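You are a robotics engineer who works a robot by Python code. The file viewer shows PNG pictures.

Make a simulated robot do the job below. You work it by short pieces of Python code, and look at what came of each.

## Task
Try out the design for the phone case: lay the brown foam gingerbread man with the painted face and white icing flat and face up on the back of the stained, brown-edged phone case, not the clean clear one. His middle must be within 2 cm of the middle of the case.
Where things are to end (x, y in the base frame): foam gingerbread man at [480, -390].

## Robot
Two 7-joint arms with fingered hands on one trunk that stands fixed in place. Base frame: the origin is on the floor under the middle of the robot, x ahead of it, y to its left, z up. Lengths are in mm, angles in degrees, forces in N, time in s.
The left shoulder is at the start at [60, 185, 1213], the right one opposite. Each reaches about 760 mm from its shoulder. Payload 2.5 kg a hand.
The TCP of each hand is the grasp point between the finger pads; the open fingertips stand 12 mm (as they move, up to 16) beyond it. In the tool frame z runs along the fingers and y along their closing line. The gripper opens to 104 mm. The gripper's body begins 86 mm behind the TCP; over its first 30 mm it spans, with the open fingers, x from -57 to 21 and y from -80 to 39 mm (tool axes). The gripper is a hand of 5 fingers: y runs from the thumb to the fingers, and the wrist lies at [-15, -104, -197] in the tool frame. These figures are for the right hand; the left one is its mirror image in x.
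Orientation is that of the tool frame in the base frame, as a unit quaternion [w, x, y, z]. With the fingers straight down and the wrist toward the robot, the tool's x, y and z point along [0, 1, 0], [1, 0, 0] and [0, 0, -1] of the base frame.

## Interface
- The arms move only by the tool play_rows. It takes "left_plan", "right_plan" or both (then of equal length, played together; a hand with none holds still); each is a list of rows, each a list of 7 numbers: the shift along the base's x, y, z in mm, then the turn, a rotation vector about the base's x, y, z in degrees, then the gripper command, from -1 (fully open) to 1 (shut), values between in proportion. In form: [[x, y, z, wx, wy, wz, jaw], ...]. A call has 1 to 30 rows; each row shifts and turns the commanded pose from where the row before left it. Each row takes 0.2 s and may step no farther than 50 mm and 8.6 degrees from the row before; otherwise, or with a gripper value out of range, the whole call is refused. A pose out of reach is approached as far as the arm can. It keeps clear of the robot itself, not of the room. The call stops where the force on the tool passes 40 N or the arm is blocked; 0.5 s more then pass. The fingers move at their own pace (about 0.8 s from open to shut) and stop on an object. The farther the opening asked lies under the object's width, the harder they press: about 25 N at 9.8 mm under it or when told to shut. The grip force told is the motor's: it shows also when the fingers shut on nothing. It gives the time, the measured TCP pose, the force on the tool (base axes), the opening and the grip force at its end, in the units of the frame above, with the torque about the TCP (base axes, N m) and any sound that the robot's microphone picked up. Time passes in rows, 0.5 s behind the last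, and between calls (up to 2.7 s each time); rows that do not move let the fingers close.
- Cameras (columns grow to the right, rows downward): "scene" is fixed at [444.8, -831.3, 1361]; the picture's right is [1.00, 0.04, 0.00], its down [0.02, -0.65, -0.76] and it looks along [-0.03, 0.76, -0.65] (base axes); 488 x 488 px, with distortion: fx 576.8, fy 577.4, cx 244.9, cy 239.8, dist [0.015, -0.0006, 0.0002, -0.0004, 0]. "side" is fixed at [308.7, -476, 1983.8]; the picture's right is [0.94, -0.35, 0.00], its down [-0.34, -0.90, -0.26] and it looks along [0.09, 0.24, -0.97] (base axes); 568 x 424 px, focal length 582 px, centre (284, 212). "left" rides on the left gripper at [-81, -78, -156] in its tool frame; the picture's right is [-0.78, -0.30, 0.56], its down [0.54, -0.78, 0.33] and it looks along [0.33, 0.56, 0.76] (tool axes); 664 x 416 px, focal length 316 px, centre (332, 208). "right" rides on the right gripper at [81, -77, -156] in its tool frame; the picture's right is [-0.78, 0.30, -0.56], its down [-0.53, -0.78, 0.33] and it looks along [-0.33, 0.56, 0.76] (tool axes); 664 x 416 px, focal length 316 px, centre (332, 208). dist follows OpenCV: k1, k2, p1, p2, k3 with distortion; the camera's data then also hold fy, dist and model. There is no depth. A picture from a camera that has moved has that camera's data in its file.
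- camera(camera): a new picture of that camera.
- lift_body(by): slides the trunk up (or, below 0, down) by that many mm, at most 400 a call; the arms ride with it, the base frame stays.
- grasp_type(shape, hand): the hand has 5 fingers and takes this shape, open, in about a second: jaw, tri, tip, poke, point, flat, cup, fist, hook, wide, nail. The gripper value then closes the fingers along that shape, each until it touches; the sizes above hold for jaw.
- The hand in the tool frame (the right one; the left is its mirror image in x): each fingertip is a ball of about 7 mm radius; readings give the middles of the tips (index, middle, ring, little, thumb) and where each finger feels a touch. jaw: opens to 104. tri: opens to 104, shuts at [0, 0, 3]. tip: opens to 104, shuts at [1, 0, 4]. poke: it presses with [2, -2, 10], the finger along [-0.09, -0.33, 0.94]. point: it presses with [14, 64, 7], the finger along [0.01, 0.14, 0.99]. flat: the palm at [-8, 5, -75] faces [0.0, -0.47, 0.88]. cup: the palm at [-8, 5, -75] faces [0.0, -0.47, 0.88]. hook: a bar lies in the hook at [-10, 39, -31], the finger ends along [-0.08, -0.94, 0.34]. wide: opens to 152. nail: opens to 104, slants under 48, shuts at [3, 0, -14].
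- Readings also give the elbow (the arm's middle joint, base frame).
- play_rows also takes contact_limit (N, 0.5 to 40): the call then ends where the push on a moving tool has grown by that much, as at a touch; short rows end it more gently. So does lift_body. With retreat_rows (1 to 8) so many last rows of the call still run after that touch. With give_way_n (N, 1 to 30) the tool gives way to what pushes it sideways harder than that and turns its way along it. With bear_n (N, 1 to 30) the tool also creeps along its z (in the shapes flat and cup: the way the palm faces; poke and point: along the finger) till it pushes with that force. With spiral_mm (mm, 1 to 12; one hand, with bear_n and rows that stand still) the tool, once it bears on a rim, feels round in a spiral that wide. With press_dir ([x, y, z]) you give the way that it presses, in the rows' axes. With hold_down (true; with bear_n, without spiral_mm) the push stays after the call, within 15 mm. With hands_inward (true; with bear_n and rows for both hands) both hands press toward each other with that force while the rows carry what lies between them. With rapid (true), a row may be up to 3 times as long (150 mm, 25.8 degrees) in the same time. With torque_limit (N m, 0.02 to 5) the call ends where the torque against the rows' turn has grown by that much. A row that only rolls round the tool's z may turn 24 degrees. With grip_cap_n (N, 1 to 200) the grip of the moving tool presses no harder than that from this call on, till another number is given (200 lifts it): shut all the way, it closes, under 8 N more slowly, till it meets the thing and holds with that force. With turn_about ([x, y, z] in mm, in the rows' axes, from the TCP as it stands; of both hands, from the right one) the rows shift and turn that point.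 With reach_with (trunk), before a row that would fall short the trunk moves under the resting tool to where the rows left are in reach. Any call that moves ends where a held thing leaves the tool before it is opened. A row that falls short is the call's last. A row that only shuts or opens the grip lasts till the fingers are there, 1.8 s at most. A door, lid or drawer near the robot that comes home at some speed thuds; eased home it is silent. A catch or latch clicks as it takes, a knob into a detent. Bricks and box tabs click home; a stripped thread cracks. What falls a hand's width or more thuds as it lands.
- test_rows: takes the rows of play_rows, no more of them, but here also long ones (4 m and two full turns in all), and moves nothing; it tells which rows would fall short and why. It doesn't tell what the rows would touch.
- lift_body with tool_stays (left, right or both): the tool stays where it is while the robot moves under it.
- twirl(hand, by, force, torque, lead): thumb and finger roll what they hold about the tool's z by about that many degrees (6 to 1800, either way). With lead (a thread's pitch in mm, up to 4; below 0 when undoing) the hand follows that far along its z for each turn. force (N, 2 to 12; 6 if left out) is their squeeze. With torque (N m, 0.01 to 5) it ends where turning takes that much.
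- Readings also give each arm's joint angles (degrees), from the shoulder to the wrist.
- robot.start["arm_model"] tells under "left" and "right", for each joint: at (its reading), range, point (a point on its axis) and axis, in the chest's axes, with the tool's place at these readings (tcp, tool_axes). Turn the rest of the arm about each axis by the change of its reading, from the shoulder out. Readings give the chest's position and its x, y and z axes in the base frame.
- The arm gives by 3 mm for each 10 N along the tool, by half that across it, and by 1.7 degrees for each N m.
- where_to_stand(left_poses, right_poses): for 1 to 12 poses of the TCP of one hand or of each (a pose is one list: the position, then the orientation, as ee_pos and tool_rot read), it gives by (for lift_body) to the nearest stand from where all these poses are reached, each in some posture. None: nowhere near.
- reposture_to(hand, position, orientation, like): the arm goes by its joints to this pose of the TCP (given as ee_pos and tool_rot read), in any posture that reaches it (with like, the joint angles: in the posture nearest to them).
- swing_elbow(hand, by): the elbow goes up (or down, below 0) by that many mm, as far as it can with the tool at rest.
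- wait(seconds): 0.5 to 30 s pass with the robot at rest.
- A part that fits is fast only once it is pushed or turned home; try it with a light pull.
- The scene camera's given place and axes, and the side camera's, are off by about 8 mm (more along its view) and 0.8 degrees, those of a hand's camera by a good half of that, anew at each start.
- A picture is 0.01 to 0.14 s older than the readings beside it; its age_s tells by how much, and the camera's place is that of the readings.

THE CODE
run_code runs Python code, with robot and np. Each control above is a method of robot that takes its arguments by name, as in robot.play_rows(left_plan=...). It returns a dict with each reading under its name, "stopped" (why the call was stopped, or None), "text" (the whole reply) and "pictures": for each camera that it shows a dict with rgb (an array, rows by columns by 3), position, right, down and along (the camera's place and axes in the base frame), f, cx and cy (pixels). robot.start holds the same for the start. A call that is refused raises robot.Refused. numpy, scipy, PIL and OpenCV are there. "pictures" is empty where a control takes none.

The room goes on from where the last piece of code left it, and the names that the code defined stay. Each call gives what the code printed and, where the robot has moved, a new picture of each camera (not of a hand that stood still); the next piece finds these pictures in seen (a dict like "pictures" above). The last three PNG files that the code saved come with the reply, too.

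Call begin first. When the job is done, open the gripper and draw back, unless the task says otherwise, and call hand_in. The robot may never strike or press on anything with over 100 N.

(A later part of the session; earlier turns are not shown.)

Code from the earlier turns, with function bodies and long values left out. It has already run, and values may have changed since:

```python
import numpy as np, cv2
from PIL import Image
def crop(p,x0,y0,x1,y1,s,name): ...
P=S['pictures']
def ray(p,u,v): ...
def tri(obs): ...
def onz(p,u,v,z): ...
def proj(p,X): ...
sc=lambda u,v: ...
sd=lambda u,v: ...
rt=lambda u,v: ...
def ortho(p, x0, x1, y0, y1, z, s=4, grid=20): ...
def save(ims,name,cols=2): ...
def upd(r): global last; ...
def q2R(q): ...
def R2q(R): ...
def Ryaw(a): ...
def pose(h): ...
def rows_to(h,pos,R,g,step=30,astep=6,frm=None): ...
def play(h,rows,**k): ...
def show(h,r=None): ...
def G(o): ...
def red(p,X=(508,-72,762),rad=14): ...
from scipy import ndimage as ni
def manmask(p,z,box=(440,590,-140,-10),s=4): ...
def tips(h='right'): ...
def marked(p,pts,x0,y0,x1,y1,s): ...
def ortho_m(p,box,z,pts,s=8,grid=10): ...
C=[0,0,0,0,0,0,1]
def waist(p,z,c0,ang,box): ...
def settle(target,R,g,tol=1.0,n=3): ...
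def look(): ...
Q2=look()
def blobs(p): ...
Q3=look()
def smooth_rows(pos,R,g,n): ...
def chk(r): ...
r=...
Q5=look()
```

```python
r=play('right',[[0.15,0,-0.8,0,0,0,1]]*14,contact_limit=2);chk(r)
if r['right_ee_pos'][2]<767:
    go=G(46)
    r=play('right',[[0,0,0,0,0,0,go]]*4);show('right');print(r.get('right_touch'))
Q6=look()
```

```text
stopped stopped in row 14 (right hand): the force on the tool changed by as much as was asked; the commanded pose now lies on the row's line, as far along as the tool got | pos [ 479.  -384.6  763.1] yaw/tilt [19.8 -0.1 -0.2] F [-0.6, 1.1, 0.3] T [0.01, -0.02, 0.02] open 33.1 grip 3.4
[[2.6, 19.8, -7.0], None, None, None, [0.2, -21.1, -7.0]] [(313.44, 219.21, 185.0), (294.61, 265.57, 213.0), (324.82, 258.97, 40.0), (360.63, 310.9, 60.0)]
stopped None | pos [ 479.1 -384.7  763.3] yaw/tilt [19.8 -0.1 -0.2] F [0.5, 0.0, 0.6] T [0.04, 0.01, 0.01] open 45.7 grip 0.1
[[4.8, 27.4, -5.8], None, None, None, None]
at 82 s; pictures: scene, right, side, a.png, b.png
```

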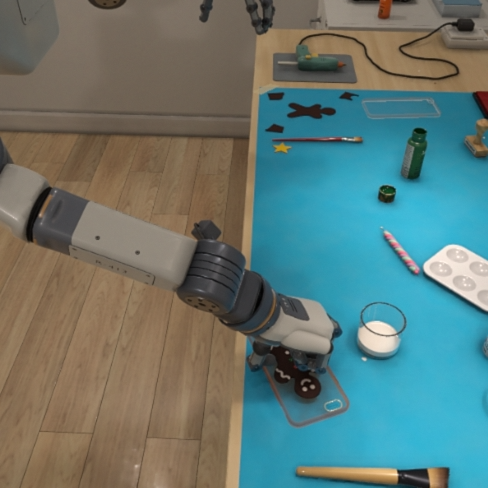

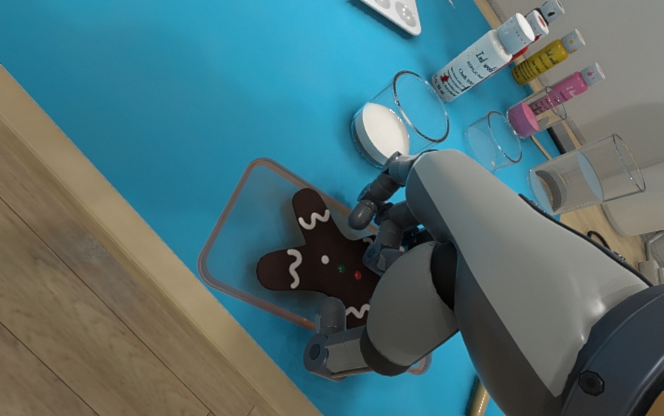

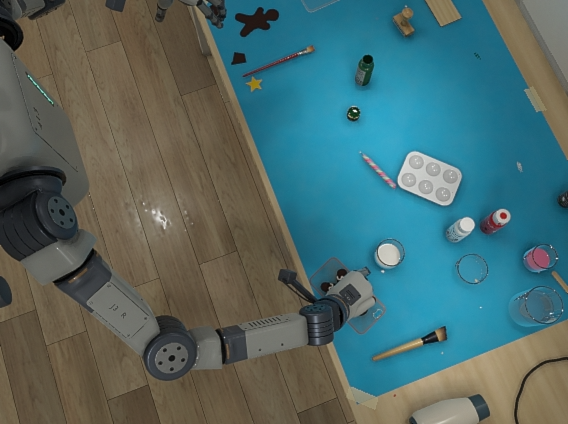

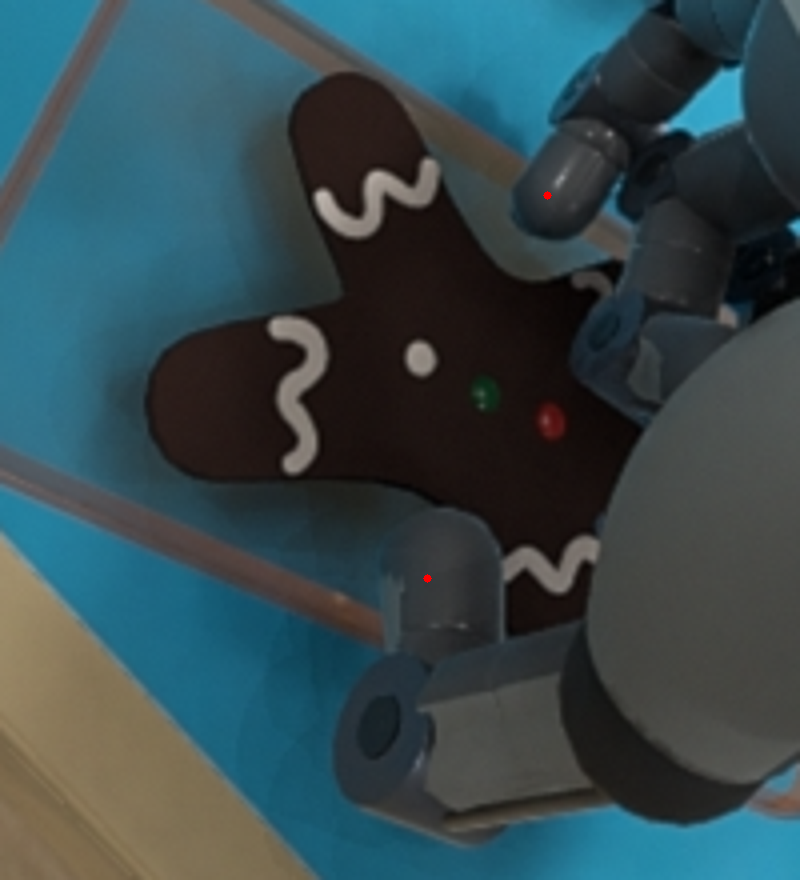

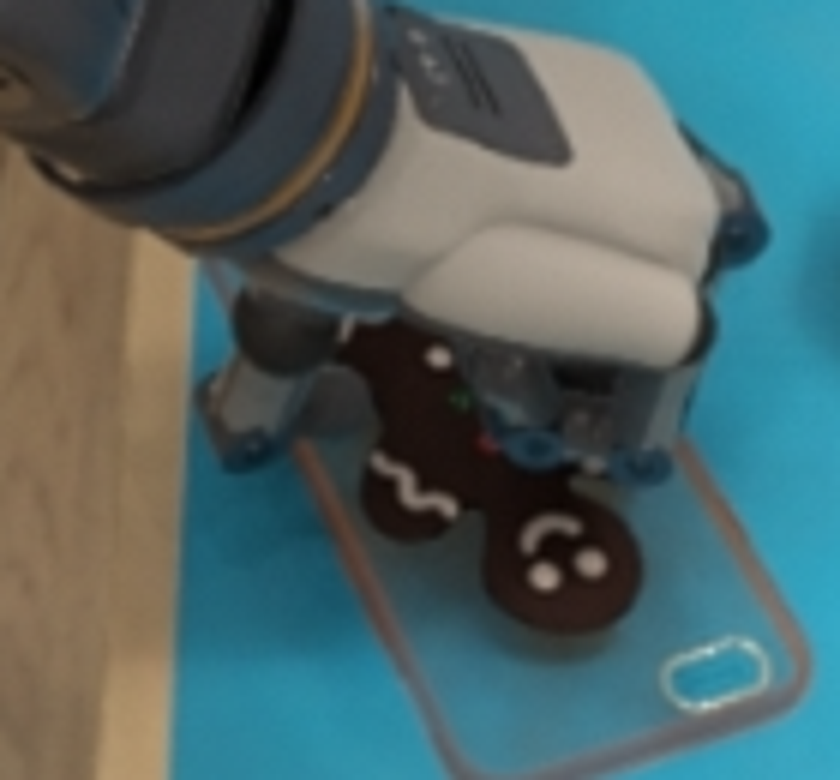

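```python
r=play('right',[[0,0,3,0,0,0,go]]*3+[[0,0,8,0,0,0,go]]*3+[[0,0,18,0,0,0,go]]*4);show('right')
r=play('right',rows_to('right',[455,-450,885],Ryaw(20),go,step=20)+[[0,0,0,0,0,0,go]]*2);show('right')
F1=robot.camera(camera='right')['pictures']['right']
r=play('right',rows_to('right',[320,-340,965],Ryaw(0),go,step=25)+[[0,0,0,0,0,0,-1]]*4);show('right')
F={k:robot.camera(camera=k)['pictures'][k] for k in ['right','scene','side']}
box=(400,580,-490,-290)
save([ortho(p,*box,771,s=3) for p in [F1,F['scene'],F['side']]],'a.png',3)
for p in [F1,F['side']]:
    im=ortho(p,*box,772,s=4,grid=0).astype(int)
    m=ni.binary_opening(ni.binary_fill_holes((im[...,2]<55)|((im.min(2)>130)&(im[...,2]-im[...,0]<20))),iterations=3)
    m=ni.binary_fill_holes(ni.binary_closing(m,iterations=6))
    L,n=ni.label(m);m=L==L[400,320];yy,xx=np.nonzero(m)
    print('man centroid',400+xx.mean()/4,-290-yy.mean()/4,'area',m.sum()/16)
d=np.abs(F['scene']['rgb'].astype(int)-P['scene']['rgb'].astype(int)).max(2)
Image.fromarray(np.hstack([P['scene']['rgb'],F['scene']['rgb'],np.repeat(np.clip(d*3,0,255)[...,None],3,2)]).astype(np.uint8)).save('b.png')
Image.fromarray(marked(F['scene'],[],235,295,375,440,6)).save('c.png')
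```

```text
stopped None | pos [ 480.6 -385.2  870.4] yaw/tilt [19.8 -0.1 -0.2] F [0.5, 0.5, -0.3] T [-0.03, -0.03, 0.07] open 45.1 grip 0.1
stopped None | pos [ 454.7 -447.8  883.3] yaw/tilt [19.8 -0.1  0.3] F [-0.5, 0.1, 0.4] T [-0.01, 0.01, 0.02] open 45.1 grip 0.0
stopped None | pos [ 318.9 -342.4  964.9] yaw/tilt [ 0.2  0.2 -0.3] F [-0.6, -0.4, 0.1] T [0.02, -0.01, 0.02] open 103.7 grip 0.1
man centroid 482.6496689456639 -390.2908960057575 area 4342.1875
man centroid 479.5990867879424 -384.34376275435835 area 4287.75
at 90 s; pictures: scene, right, side, a.png, b.png, c.png
```

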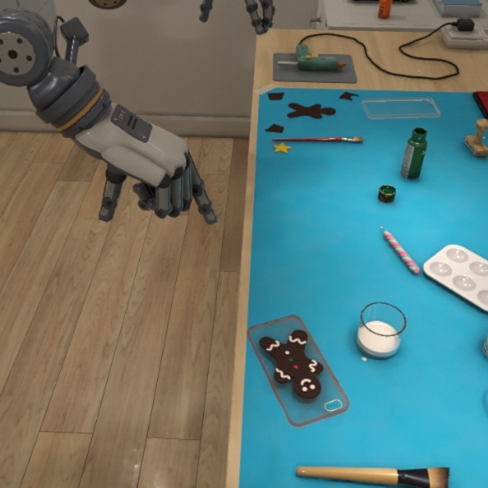

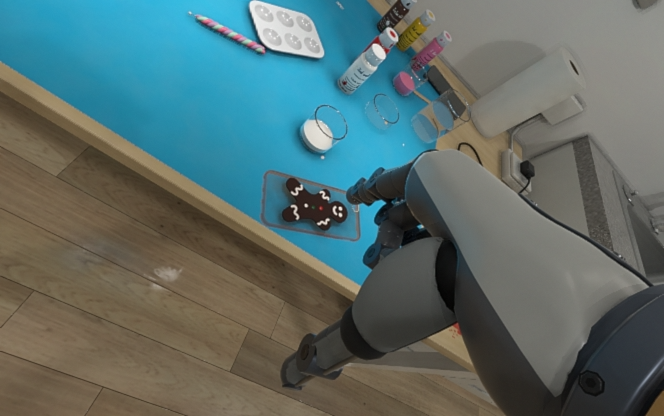

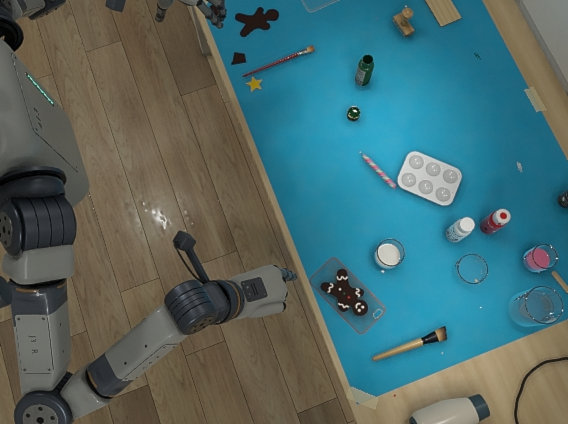

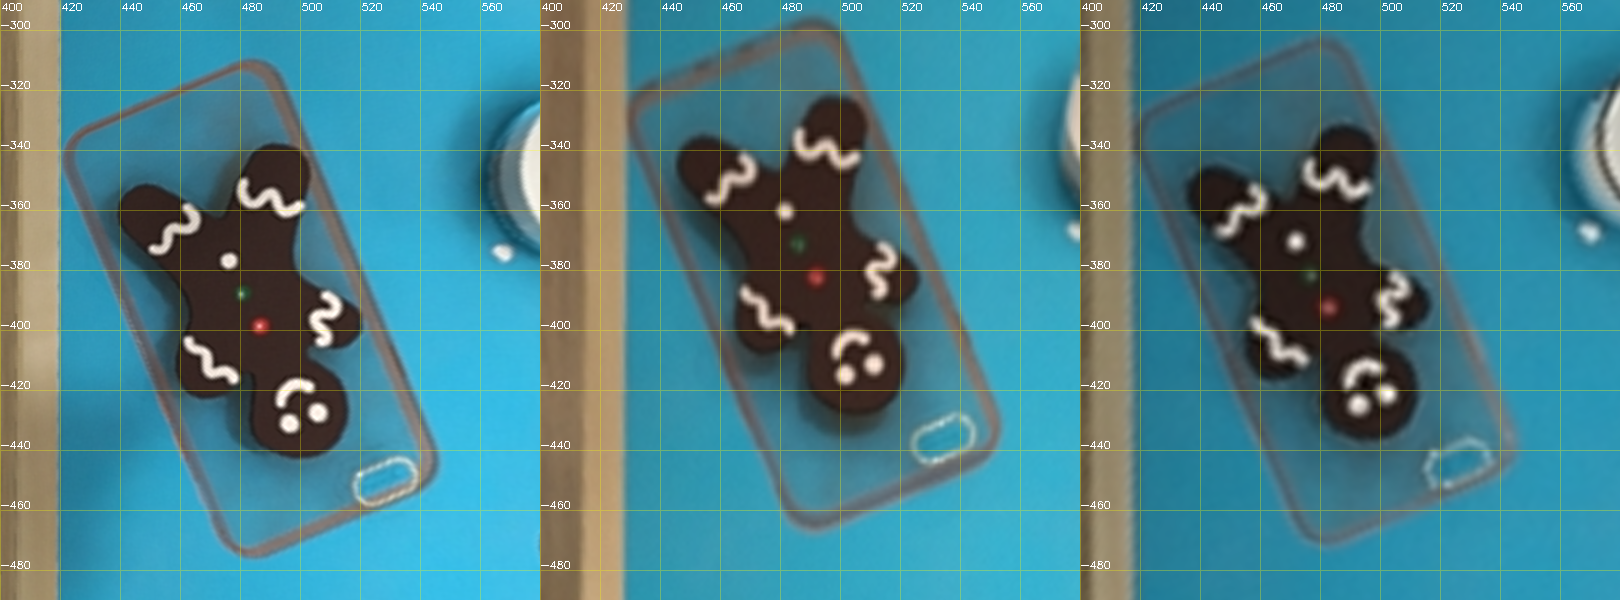

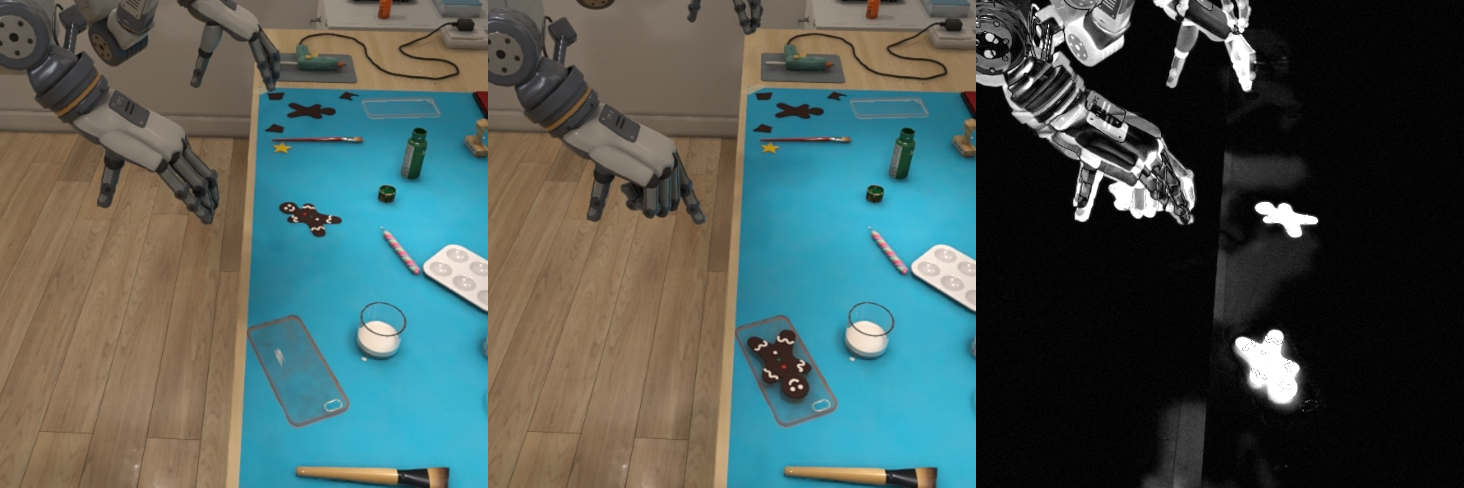

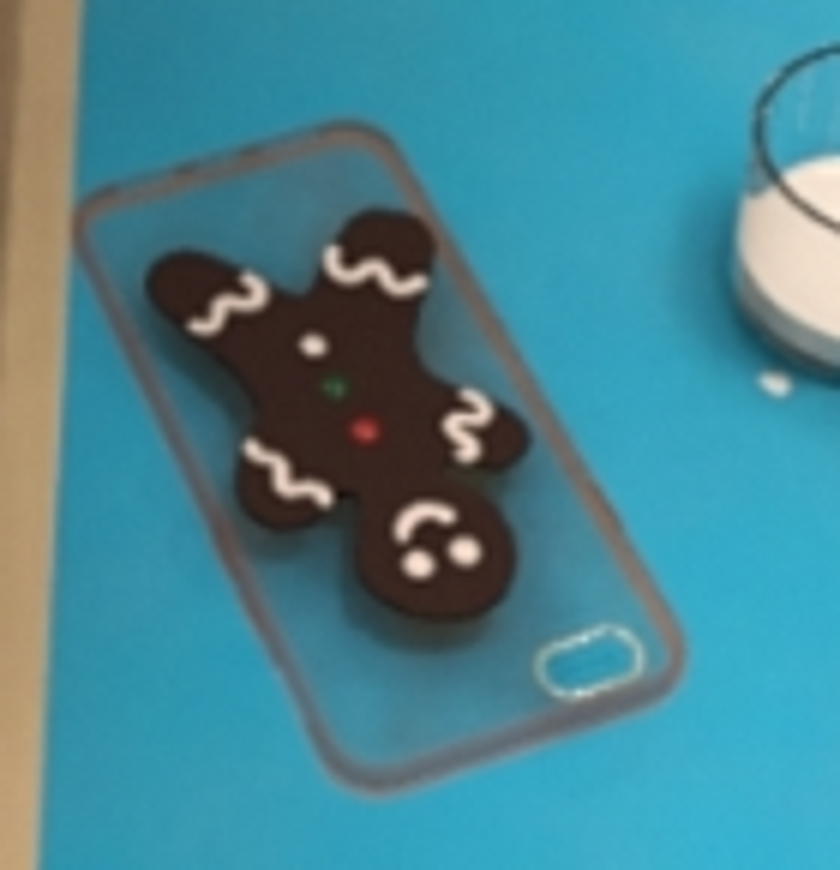

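Request:
hand_in()

```text
Handed in.
```

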